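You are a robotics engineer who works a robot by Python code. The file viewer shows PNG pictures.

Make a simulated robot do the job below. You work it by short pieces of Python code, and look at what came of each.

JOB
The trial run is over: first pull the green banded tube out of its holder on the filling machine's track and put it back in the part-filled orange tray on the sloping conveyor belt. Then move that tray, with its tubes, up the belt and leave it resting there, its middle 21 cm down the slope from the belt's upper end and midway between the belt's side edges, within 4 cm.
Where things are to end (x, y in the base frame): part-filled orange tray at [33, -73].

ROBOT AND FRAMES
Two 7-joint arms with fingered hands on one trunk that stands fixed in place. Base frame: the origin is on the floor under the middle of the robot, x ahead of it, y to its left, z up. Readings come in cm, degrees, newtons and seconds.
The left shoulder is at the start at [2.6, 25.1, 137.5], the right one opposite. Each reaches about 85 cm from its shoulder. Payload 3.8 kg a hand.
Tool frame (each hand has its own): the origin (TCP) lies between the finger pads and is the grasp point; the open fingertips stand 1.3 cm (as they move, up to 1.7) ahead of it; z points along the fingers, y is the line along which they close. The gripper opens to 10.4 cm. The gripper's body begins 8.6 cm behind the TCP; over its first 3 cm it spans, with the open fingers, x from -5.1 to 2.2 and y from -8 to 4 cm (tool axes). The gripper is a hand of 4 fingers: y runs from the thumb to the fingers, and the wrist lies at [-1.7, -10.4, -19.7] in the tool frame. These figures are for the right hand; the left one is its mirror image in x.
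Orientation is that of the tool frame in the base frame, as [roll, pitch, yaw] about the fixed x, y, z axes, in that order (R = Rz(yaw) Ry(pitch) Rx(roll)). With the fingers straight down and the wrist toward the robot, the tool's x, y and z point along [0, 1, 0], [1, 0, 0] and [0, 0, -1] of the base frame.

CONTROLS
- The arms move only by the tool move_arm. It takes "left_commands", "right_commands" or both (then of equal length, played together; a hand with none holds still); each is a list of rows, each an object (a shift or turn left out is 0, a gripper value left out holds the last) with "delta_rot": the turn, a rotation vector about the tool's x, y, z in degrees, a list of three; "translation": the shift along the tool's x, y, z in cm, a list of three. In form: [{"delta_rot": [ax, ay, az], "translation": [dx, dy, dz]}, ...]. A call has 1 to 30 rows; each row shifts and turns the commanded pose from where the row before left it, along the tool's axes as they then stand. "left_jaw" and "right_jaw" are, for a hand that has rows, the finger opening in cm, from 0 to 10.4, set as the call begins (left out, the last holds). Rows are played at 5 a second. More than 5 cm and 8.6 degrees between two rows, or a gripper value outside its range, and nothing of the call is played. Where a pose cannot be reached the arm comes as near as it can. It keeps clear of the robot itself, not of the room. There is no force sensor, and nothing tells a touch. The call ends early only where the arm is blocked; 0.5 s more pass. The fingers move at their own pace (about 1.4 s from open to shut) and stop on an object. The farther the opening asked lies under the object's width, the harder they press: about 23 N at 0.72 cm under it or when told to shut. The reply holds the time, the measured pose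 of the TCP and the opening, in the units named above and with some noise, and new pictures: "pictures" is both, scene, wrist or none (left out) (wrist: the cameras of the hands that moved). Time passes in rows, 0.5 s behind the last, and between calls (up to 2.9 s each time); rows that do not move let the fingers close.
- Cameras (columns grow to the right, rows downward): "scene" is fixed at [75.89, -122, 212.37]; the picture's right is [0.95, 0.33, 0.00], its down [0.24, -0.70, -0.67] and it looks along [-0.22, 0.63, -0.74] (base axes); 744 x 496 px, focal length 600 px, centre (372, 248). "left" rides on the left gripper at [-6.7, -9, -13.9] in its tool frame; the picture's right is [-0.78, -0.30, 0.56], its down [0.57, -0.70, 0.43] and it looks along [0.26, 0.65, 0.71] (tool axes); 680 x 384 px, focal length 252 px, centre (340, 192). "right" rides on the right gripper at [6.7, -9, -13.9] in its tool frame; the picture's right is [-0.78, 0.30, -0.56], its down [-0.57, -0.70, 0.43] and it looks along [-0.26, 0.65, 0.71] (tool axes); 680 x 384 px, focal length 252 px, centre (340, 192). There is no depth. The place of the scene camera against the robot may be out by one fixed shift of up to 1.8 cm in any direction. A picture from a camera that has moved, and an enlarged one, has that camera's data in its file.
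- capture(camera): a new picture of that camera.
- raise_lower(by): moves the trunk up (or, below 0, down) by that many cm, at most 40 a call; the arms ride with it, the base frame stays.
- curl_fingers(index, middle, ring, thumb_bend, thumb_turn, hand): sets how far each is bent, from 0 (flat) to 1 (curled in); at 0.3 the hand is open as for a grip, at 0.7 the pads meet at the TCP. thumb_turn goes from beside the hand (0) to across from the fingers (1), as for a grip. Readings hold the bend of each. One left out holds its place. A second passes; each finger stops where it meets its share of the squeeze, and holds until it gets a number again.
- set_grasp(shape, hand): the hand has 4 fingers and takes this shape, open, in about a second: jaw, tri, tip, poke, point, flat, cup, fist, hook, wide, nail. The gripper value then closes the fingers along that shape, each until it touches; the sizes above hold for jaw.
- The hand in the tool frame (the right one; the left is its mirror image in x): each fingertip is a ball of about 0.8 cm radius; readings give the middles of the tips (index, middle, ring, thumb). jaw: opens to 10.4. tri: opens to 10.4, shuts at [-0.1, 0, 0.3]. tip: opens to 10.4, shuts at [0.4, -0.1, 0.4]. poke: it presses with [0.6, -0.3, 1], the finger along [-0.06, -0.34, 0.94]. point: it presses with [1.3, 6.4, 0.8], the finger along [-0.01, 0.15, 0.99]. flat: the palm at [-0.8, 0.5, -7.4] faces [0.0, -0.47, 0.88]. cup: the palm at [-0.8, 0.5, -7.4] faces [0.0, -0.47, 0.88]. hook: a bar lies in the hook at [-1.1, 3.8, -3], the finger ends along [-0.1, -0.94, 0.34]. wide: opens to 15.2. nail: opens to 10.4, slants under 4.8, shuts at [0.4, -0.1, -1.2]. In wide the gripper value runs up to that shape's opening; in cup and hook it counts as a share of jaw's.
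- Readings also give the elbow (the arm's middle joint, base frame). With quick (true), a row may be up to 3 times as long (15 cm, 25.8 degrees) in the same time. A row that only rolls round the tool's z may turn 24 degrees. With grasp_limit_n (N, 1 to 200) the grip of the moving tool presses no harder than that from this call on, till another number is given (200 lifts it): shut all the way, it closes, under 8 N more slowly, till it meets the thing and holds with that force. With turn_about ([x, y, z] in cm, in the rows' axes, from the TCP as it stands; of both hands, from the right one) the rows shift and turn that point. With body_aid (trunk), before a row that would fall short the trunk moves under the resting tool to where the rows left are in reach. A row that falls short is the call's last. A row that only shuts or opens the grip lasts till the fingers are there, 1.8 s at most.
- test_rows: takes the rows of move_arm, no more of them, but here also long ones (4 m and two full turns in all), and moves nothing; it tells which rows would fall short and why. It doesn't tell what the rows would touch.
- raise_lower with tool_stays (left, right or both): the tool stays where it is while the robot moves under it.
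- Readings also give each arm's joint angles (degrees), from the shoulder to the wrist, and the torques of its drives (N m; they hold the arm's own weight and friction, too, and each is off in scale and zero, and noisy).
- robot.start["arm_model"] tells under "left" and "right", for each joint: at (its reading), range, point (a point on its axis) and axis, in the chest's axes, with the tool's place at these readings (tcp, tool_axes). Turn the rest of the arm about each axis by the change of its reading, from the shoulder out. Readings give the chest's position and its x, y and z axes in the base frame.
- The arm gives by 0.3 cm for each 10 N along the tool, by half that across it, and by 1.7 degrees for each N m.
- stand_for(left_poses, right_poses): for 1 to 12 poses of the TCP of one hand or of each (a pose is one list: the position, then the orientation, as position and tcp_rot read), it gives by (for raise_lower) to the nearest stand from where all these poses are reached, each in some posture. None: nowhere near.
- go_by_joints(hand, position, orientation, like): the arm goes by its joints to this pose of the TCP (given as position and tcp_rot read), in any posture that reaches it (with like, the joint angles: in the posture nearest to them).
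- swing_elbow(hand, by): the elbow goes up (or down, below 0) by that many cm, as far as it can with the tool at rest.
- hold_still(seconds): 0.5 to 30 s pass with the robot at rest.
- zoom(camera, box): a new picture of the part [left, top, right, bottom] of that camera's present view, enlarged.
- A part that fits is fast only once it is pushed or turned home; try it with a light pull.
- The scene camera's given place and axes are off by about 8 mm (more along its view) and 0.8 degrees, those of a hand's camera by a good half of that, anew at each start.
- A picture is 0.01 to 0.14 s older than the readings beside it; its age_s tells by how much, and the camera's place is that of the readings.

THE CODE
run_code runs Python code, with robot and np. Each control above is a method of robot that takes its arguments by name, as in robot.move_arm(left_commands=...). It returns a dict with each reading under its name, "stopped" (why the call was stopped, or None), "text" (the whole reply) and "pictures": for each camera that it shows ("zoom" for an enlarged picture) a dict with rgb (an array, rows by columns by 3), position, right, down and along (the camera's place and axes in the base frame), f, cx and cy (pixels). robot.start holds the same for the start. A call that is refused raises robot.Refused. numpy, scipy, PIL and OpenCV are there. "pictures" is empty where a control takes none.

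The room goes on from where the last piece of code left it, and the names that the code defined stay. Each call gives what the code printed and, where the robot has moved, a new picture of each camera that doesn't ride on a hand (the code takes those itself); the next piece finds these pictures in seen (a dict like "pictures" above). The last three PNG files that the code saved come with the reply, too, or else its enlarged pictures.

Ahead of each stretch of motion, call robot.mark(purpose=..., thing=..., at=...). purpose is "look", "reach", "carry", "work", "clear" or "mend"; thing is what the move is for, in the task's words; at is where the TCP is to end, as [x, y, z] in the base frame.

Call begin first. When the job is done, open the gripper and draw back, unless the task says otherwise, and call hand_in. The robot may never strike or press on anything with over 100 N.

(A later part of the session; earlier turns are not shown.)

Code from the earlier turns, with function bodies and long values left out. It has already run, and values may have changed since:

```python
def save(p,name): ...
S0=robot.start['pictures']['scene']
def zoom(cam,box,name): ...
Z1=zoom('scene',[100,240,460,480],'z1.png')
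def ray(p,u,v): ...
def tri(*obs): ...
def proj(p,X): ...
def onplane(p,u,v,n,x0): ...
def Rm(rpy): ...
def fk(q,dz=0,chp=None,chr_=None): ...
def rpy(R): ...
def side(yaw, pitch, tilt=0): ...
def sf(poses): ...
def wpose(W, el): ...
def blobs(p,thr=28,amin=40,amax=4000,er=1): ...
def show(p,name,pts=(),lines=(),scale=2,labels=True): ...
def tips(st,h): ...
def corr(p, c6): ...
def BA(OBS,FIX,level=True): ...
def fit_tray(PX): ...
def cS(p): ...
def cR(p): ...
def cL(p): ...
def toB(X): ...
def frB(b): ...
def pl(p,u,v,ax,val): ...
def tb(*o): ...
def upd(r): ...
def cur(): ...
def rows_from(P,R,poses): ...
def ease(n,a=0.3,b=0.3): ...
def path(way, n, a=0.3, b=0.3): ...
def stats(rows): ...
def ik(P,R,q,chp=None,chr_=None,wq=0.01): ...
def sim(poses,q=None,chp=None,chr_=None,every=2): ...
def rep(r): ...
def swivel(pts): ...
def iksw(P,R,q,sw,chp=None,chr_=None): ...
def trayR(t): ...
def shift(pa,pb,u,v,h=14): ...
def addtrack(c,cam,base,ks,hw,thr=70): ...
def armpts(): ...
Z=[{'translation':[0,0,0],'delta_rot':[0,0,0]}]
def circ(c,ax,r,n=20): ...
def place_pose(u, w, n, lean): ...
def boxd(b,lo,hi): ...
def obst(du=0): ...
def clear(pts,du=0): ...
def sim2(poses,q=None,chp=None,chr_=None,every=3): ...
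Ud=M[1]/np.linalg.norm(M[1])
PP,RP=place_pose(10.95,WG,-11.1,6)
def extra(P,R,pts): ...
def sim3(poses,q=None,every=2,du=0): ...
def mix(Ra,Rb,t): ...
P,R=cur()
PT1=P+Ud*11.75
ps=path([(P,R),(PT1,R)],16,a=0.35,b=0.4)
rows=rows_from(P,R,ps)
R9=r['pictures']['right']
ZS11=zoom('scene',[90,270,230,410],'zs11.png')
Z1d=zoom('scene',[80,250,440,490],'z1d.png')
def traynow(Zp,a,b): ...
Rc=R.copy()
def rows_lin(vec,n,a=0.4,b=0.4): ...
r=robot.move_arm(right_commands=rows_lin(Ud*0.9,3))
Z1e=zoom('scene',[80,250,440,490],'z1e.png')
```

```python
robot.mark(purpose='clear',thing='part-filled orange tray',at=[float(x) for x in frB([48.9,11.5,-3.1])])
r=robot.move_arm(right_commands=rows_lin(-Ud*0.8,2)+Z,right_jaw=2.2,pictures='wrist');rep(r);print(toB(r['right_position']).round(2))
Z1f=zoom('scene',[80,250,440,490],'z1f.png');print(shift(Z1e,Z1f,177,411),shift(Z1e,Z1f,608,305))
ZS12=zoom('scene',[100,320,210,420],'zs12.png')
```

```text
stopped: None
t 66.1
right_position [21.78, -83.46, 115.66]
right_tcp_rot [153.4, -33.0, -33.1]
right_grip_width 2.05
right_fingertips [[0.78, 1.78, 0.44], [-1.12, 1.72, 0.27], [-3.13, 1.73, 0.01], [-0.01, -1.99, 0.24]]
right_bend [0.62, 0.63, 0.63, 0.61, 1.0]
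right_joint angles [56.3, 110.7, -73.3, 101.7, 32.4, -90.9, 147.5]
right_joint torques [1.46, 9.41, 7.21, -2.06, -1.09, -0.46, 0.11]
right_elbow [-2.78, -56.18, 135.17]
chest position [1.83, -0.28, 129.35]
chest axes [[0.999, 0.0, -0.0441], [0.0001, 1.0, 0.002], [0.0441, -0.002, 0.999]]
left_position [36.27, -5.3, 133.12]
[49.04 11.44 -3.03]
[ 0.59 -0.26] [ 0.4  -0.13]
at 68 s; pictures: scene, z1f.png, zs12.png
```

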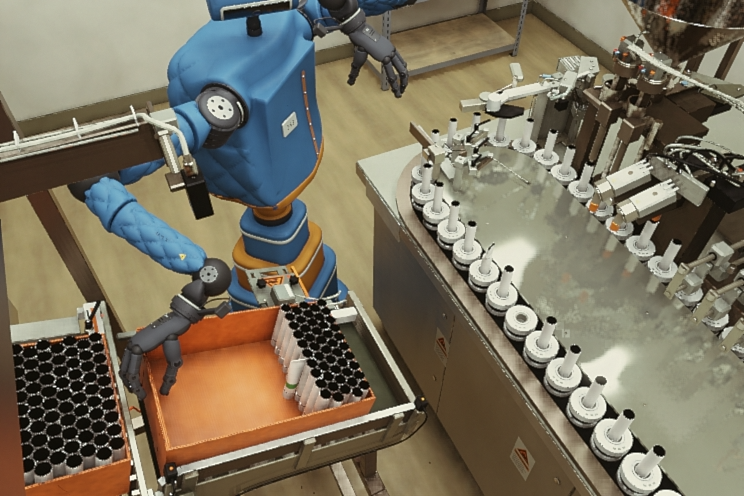

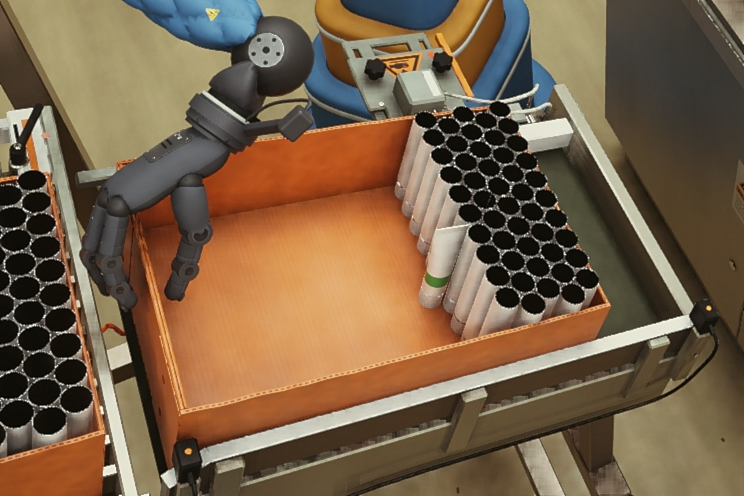

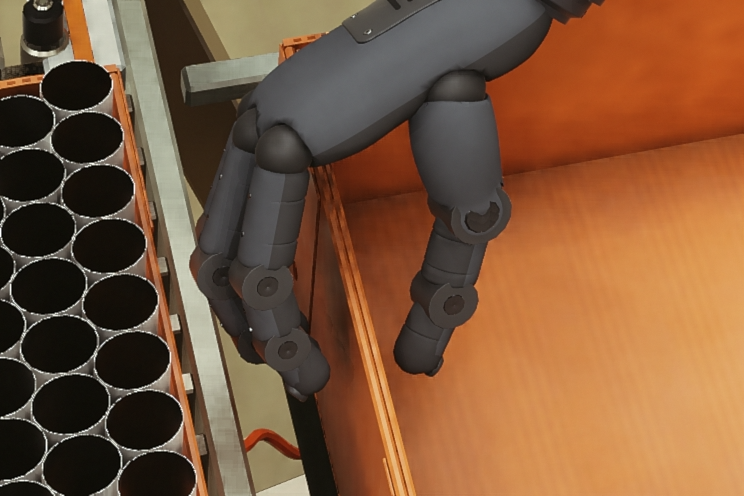

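```python
P,R=cur();b0=toB(P)
RE=mix(R,RP,0.35);PE=frB([28,4,10]);PM=frB([44.5,7.3,4.6]);RM=mix(R,RP,0.06)
p1=path([(P,R),(frB([b0[0]-0.1,9.0,2.9]),R),(PM,RM)],7,a=0.35,b=0.15);r1=rows_from(P,R,p1);print(stats(r1));q=sim3(p1,every=1,du=12)
p2=path([(PM,RM),(PE,RE)],8,a=0.15,b=0.4);r2=rows_from(PM,RM,p2);print(stats(r2));sim3(p2,q=q,du=12);print(PE)
t=robot.test_rows(right_commands=r1+r2);print(t['text'])
```

```text
(7, np.float64(2.11), np.float64(2.62))
0 [49.2 11.3 -2.2] [ 56. 111. -72. 102.  33. -91. 146.] 0.0 E [ -3. -56. 135.] W [ 25. -63. 126.] 8.3 ('sens', np.float64(9.8), 'post', 2.2) low -3.6
1 [49.6 10.7 -0.3] [ 57. 112. -70. 103.  33. -93. 144.] 0.0 E [ -4. -56. 136.] W [ 24. -63. 128.] 10.3 ('sens', np.float64(7.8), 'post', 2.0) low -1.7
2 [49.5  9.9  1.7] [ 58. 114. -67. 106.  34. -96. 142.] 0.0 E [ -4. -56. 136.] W [ 24. -62. 130.] 12.3 ('sens', np.float64(6.1), 'post', 1.9) low 0.3
3 [49.   9.1  2.8] [ 58. 114. -66. 108.  35. -98. 142.] 0.0 E [ -5. -56. 136.] W [ 24. -61. 131.] 13.5 ('sens', np.float64(5.3), 'post', 1.8) low 1.4
4 [47.9  8.3  3.4] [  58.  115.  -65.  111.   35. -100.  142.] 0.0 E [ -5. -56. 137.] W [ 24. -59. 131.] 14.1 ('sens', np.float64(5.5), 'post', 1.8) low 2.0
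5 [46.   7.7  4.1] [  59.  115.  -64.  115.   36. -101.  142.] 0.0 E [ -5. -55. 137.] W [ 24. -57. 132.] 15.0 ('sens', np.float64(6.0), 'post', 1.7) low 2.7
6 [44.5  7.3  4.6] [  59.  115.  -64.  117.   36. -101.  142.] 0.0 E [ -5. -55. 137.] W [ 25. -56. 132.] 15.7 ('sens', np.float64(6.2), 'post', 1.7) low 3.1
(8, np.float64(2.73), np.float64(4.28))
0 [42.9  7.   5.1] [  59.  115.  -63.  119.   37. -102.  141.] 0.0 E [ -5. -56. 137.] W [ 25. -55. 132.] 16.4 ('sens', np.float64(6.3), 'post', 1.7) low 3.6
2 [37.8  6.   6.8] [  60.  113.  -60.  126.   38. -102.  139.] 0.0 E [ -4. -56. 136.] W [ 25. -51. 133.] 18.7 ('sens', np.float64(8.1), 'post', 1.9) low 5.2
4 [32.7  4.9  8.4] [  61.  110.  -57.  130.   40. -102.  137.] 0.0 E [ -3. -56. 135.] W [ 25. -47. 134.] 21.0 ('sens', np.float64(11.3), 'post', 2.2) low 6.9
6 [28.6  4.1  9.8] [  62.  107.  -54.  133.   41. -103.  134.] 0.0 E [ -2. -57. 134.] W [ 26. -45. 134.] 22.1 ('sens', np.float64(13.4), 'post', 2.7) low 8.2
7 [28.  4. 10.] [  62.  106.  -54.  134.   42. -103.  134.] 0.0 E [ -1. -57. 134.] W [ 26. -45. 134.] 22.1 ('sens', np.float64(13.6), 'post', 2.8) low 8.4
[ 33.54551403 -61.25970513 121.69812312]
every row is in reach
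right fingertips at the last pose, as now bent (base frame): [[34.1, -63.2, 122.2], [32.5, -63.1, 121.2], [30.6, -62.8, 120.6], [34.3, -59.5, 120.9]]
at 73 s; pictures: scene
```

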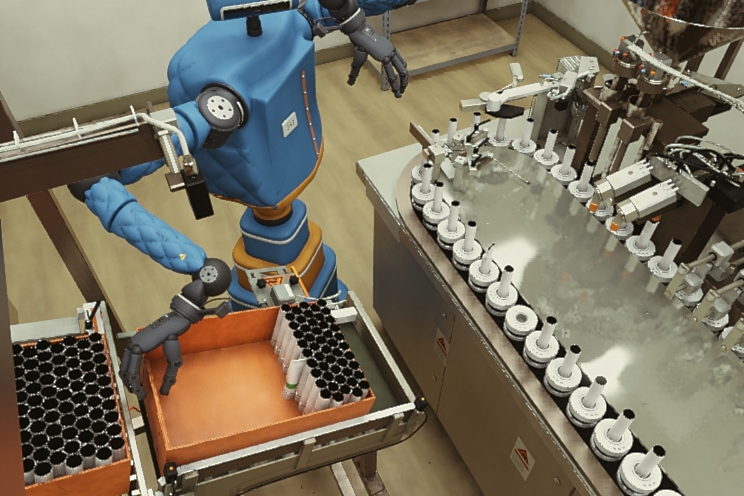

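```python
def pathB(way,n,a,b): return [(frB(p),r) for p,r in path([(toB(p),r) for p,r in way],n,a,b)]
PE=frB([27,6,13]);RE=mix(R,RP,0.4)
p1=pathB([(P,R),(frB([b0[0]-0.05,9.0,2.9]),R),(PM,RM)],7,0.35,0.15);r1=rows_from(P,R,p1);q=sim3(p1,every=1,du=12)
p2=pathB([(PM,RM),(PE,RE)],8,0.15,0.4);r2=rows_from(PM,RM,p2);print(stats(r1),stats(r2));sim3(p2,q=q,every=3,du=12)
t=robot.test_rows(right_commands=r1+r2);print(t['text'])
if 'every row is in reach' in t['text']:
    robot.mark(purpose='clear',thing='part-filled orange tray',at=[float(x) for x in PE])
    r=robot.move_arm(right_commands=r1);upd(r);print(r['stopped'],toB(r['right_position']))
    if not r['stopped']:
        r=robot.move_arm(right_commands=r2,right_jaw=10.4);rep(r)
Z1g=zoom('scene',[80,250,440,490],'z1g.png');print(shift(Z1f,Z1g,177,411),shift(Z1f,Z1g,608,305))
ZT=zoom('scene',[400,170,680,496],'zt.png')
```

```text
0 [49.  11.2 -2.3] [ 56. 111. -72. 102.  33. -92. 147.] 0.0 E [ -3. -56. 135.] W [ 25. -63. 126.] 8.3 ('sens', np.float64(9.8), 'post', 2.3) low -3.7
1 [49.  10.5 -0.4] [ 57. 112. -70. 104.  33. -94. 145.] 0.0 E [ -4. -56. 136.] W [ 25. -62. 128.] 10.2 ('sens', np.float64(8.1), 'post', 2.1) low -1.8
2 [49.   9.8  1.5] [ 58. 113. -68. 106.  34. -96. 143.] 0.0 E [ -4. -56. 136.] W [ 24. -62. 130.] 12.0 ('sens', np.float64(6.4), 'post', 1.9) low 0.1
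3 [49.   9.1  2.8] [ 58. 114. -66. 108.  35. -98. 142.] 0.0 E [ -5. -56. 136.] W [ 24. -61. 131.] 13.4 ('sens', np.float64(5.4), 'post', 1.8) low 1.4
4 [48.2  8.4  3.7] [ 58. 115. -65. 111.  36. -99. 141.] 0.0 E [ -5. -55. 137.] W [ 24. -60. 132.] 14.4 ('sens', np.float64(5.1), 'post', 1.7) low 2.3
5 [46.2  7.7  4.4] [  59.  115.  -64.  114.   36. -101.  141.] 0.0 E [ -5. -55. 137.] W [ 24. -58. 132.] 15.3 ('sens', np.float64(5.7), 'post', 1.7) low 2.9
6 [44.5  7.3  4.6] [  59.  115.  -64.  117.   36. -101.  142.] 0.0 E [ -5. -55. 137.] W [ 25. -56. 132.] 15.7 ('sens', np.float64(6.2), 'post', 1.7) low 3.1
(7, np.float64(2.25), np.float64(2.61)) (8, np.float64(3.01), np.float64(5.01))
0 [42.9  7.2  5.4] [  59.  115.  -62.  119.   37. -101.  140.] 0.0 E [ -5. -56. 137.] W [ 25. -55. 132.] 16.7 ('sens', np.float64(6.2), 'post', 1.8) low 3.9
3 [34.7  6.6  9.3] [  61.  111.  -55.  126.   40. -101.  133.] 0.0 E [ -3. -56. 135.] W [ 26. -50. 135.] 21.0 ('sens', np.float64(9.4), 'post', 2.2) low 7.7
6 [27.7  6.  12.7] [  63.  104.  -49.  128.   43. -101.  126.] 0.0 E [ -0. -57. 134.] W [ 27. -46. 137.] 21.6 ('sens', np.float64(11.5), 'post', 3.2) low 11.0
7 [27.  6. 13.] [  63.  103.  -49.  129.   44. -101.  125.] 0.0 E [ -0. -57. 134.] W [ 27. -46. 137.] 21.2 ('sens', np.float64(11.7), 'post', 3.4) low 11.3
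every row is in reach
right fingertips at the last pose, as now bent (base frame): [[37.0, -63.3, 124.7], [35.3, -63.2, 123.8], [33.4, -63.1, 123.1], [36.9, -59.5, 123.4]]
None [44.3961696   7.32384282  4.52190313]
stopped: None
t 80.7
right_position [36.35, -61.06, 124.33]
right_tcp_rot [163.9, -29.8, -1.5]
right_grip_width 9.95
right_fingertips [[1.17, 5.41, 0.34], [-1.08, 6.04, 0.39], [-3.49, 5.96, 0.15], [0.05, -6.05, 0.13]]
right_bend [0.33, 0.3, 0.3, 0.32, 0.98]
right_joint angles [62.7, 103.9, -47.8, 129.2, 44.6, -101.2, 125.8]
right_joint torques [4.02, 7.0, 7.04, -2.09, -0.99, 0.12, 0.07]
right_elbow [-0.39, -57.03, 133.62]
chest position [1.86, -0.25, 129.35]
chest axes [[0.999, 0.0, -0.0443], [0.0001, 1.0, 0.0018], [0.0443, -0.0018, 0.999]]
left_position [36.27, -5.31, 133.12]
[ 0.42 -0.2 ] [ 0.31 -0.1 ]
at 83 s; pictures: scene, z1g.png, zt.png
```

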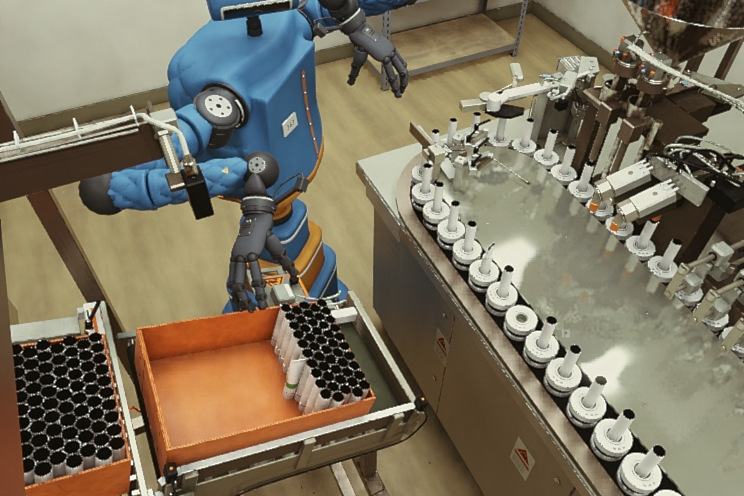

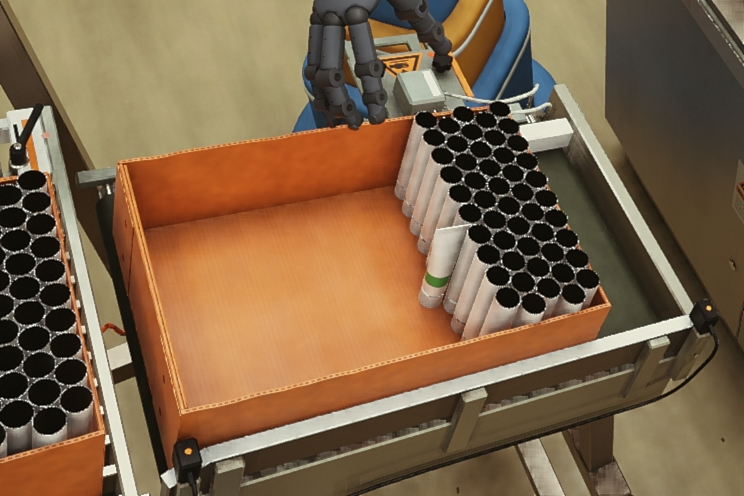

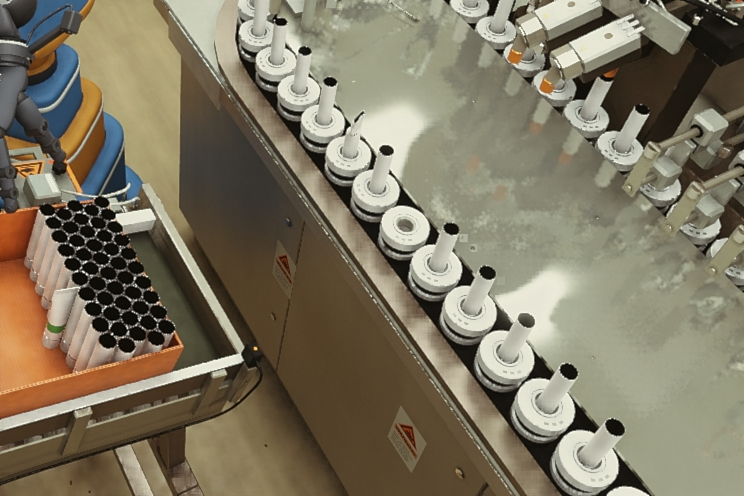

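```python
Z1h=zoom('scene',[80,250,440,490],'z1h.png');print('drift px',shift(Z1g,Z1h,177,411),shift(Z1g,Z1h,608,305))
traynow(Z1h,(178,411),(610,305));print('far corner',pl(cS(Z1h),117,161,2,-1.05))
Sn=robot.capture(camera='scene')['pictures']['scene']
for nm,uv in (('full tray',(100,335)),('full tray 2',(128,460)),('tube +1',(552,321)),('tube -1',(508,269)),('tube -2',(489,255)),('sensor',(205,212)),('knob',(294,280))): print(nm,shift(S0,Sn,*uv,h=7))
ZF=zoom('scene',[260,335,350,415],'zf.png')
```

```text
drift px [ 0.08 -0.08] [ 0.08 -0.03]
corners [49.53 24.36 -1.05] [10.33 24.84 -1.05] middle (belt frame) [ 29.9  11.6 -11.7] base [ 32.9 -72.5 101.6] mid-height [ 34.  -71.4 106.6] from belt tip 20.0 from roller top 17.9
far corner [49.32 -1.5  -1.05]
full tray [0.1  0.03]
full tray 2 [ 0.01 -0.03]
tube +1 [ 0.05 -0.  ]
tube -1 [0. 0.]
tube -2 [-0.01 -0.  ]
sensor [-0.01 -0.  ]
knob [-0.08 -0.54]
at 86 s; pictures: z1h.png, zf.png
```

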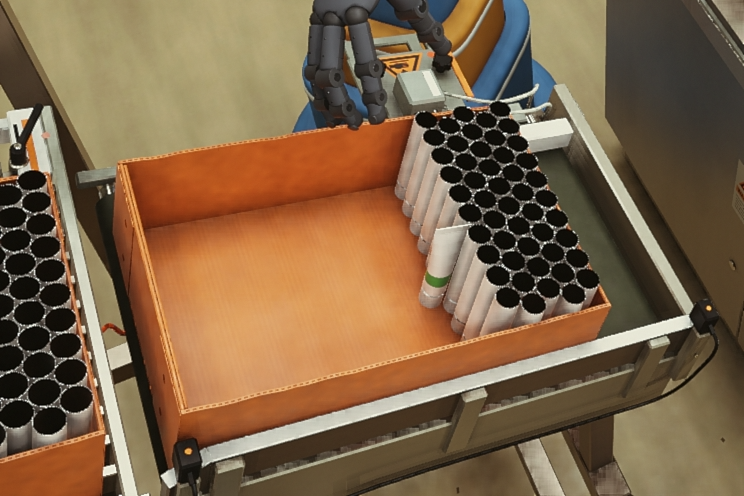

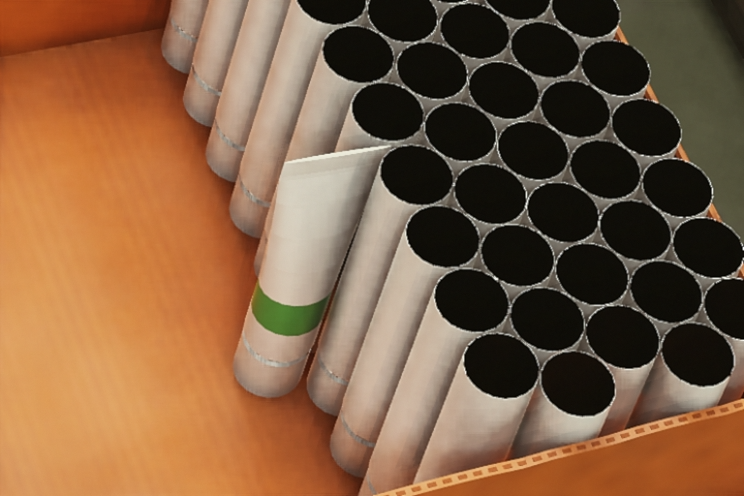

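Request:
hand_in()

```text
Handed in.
```

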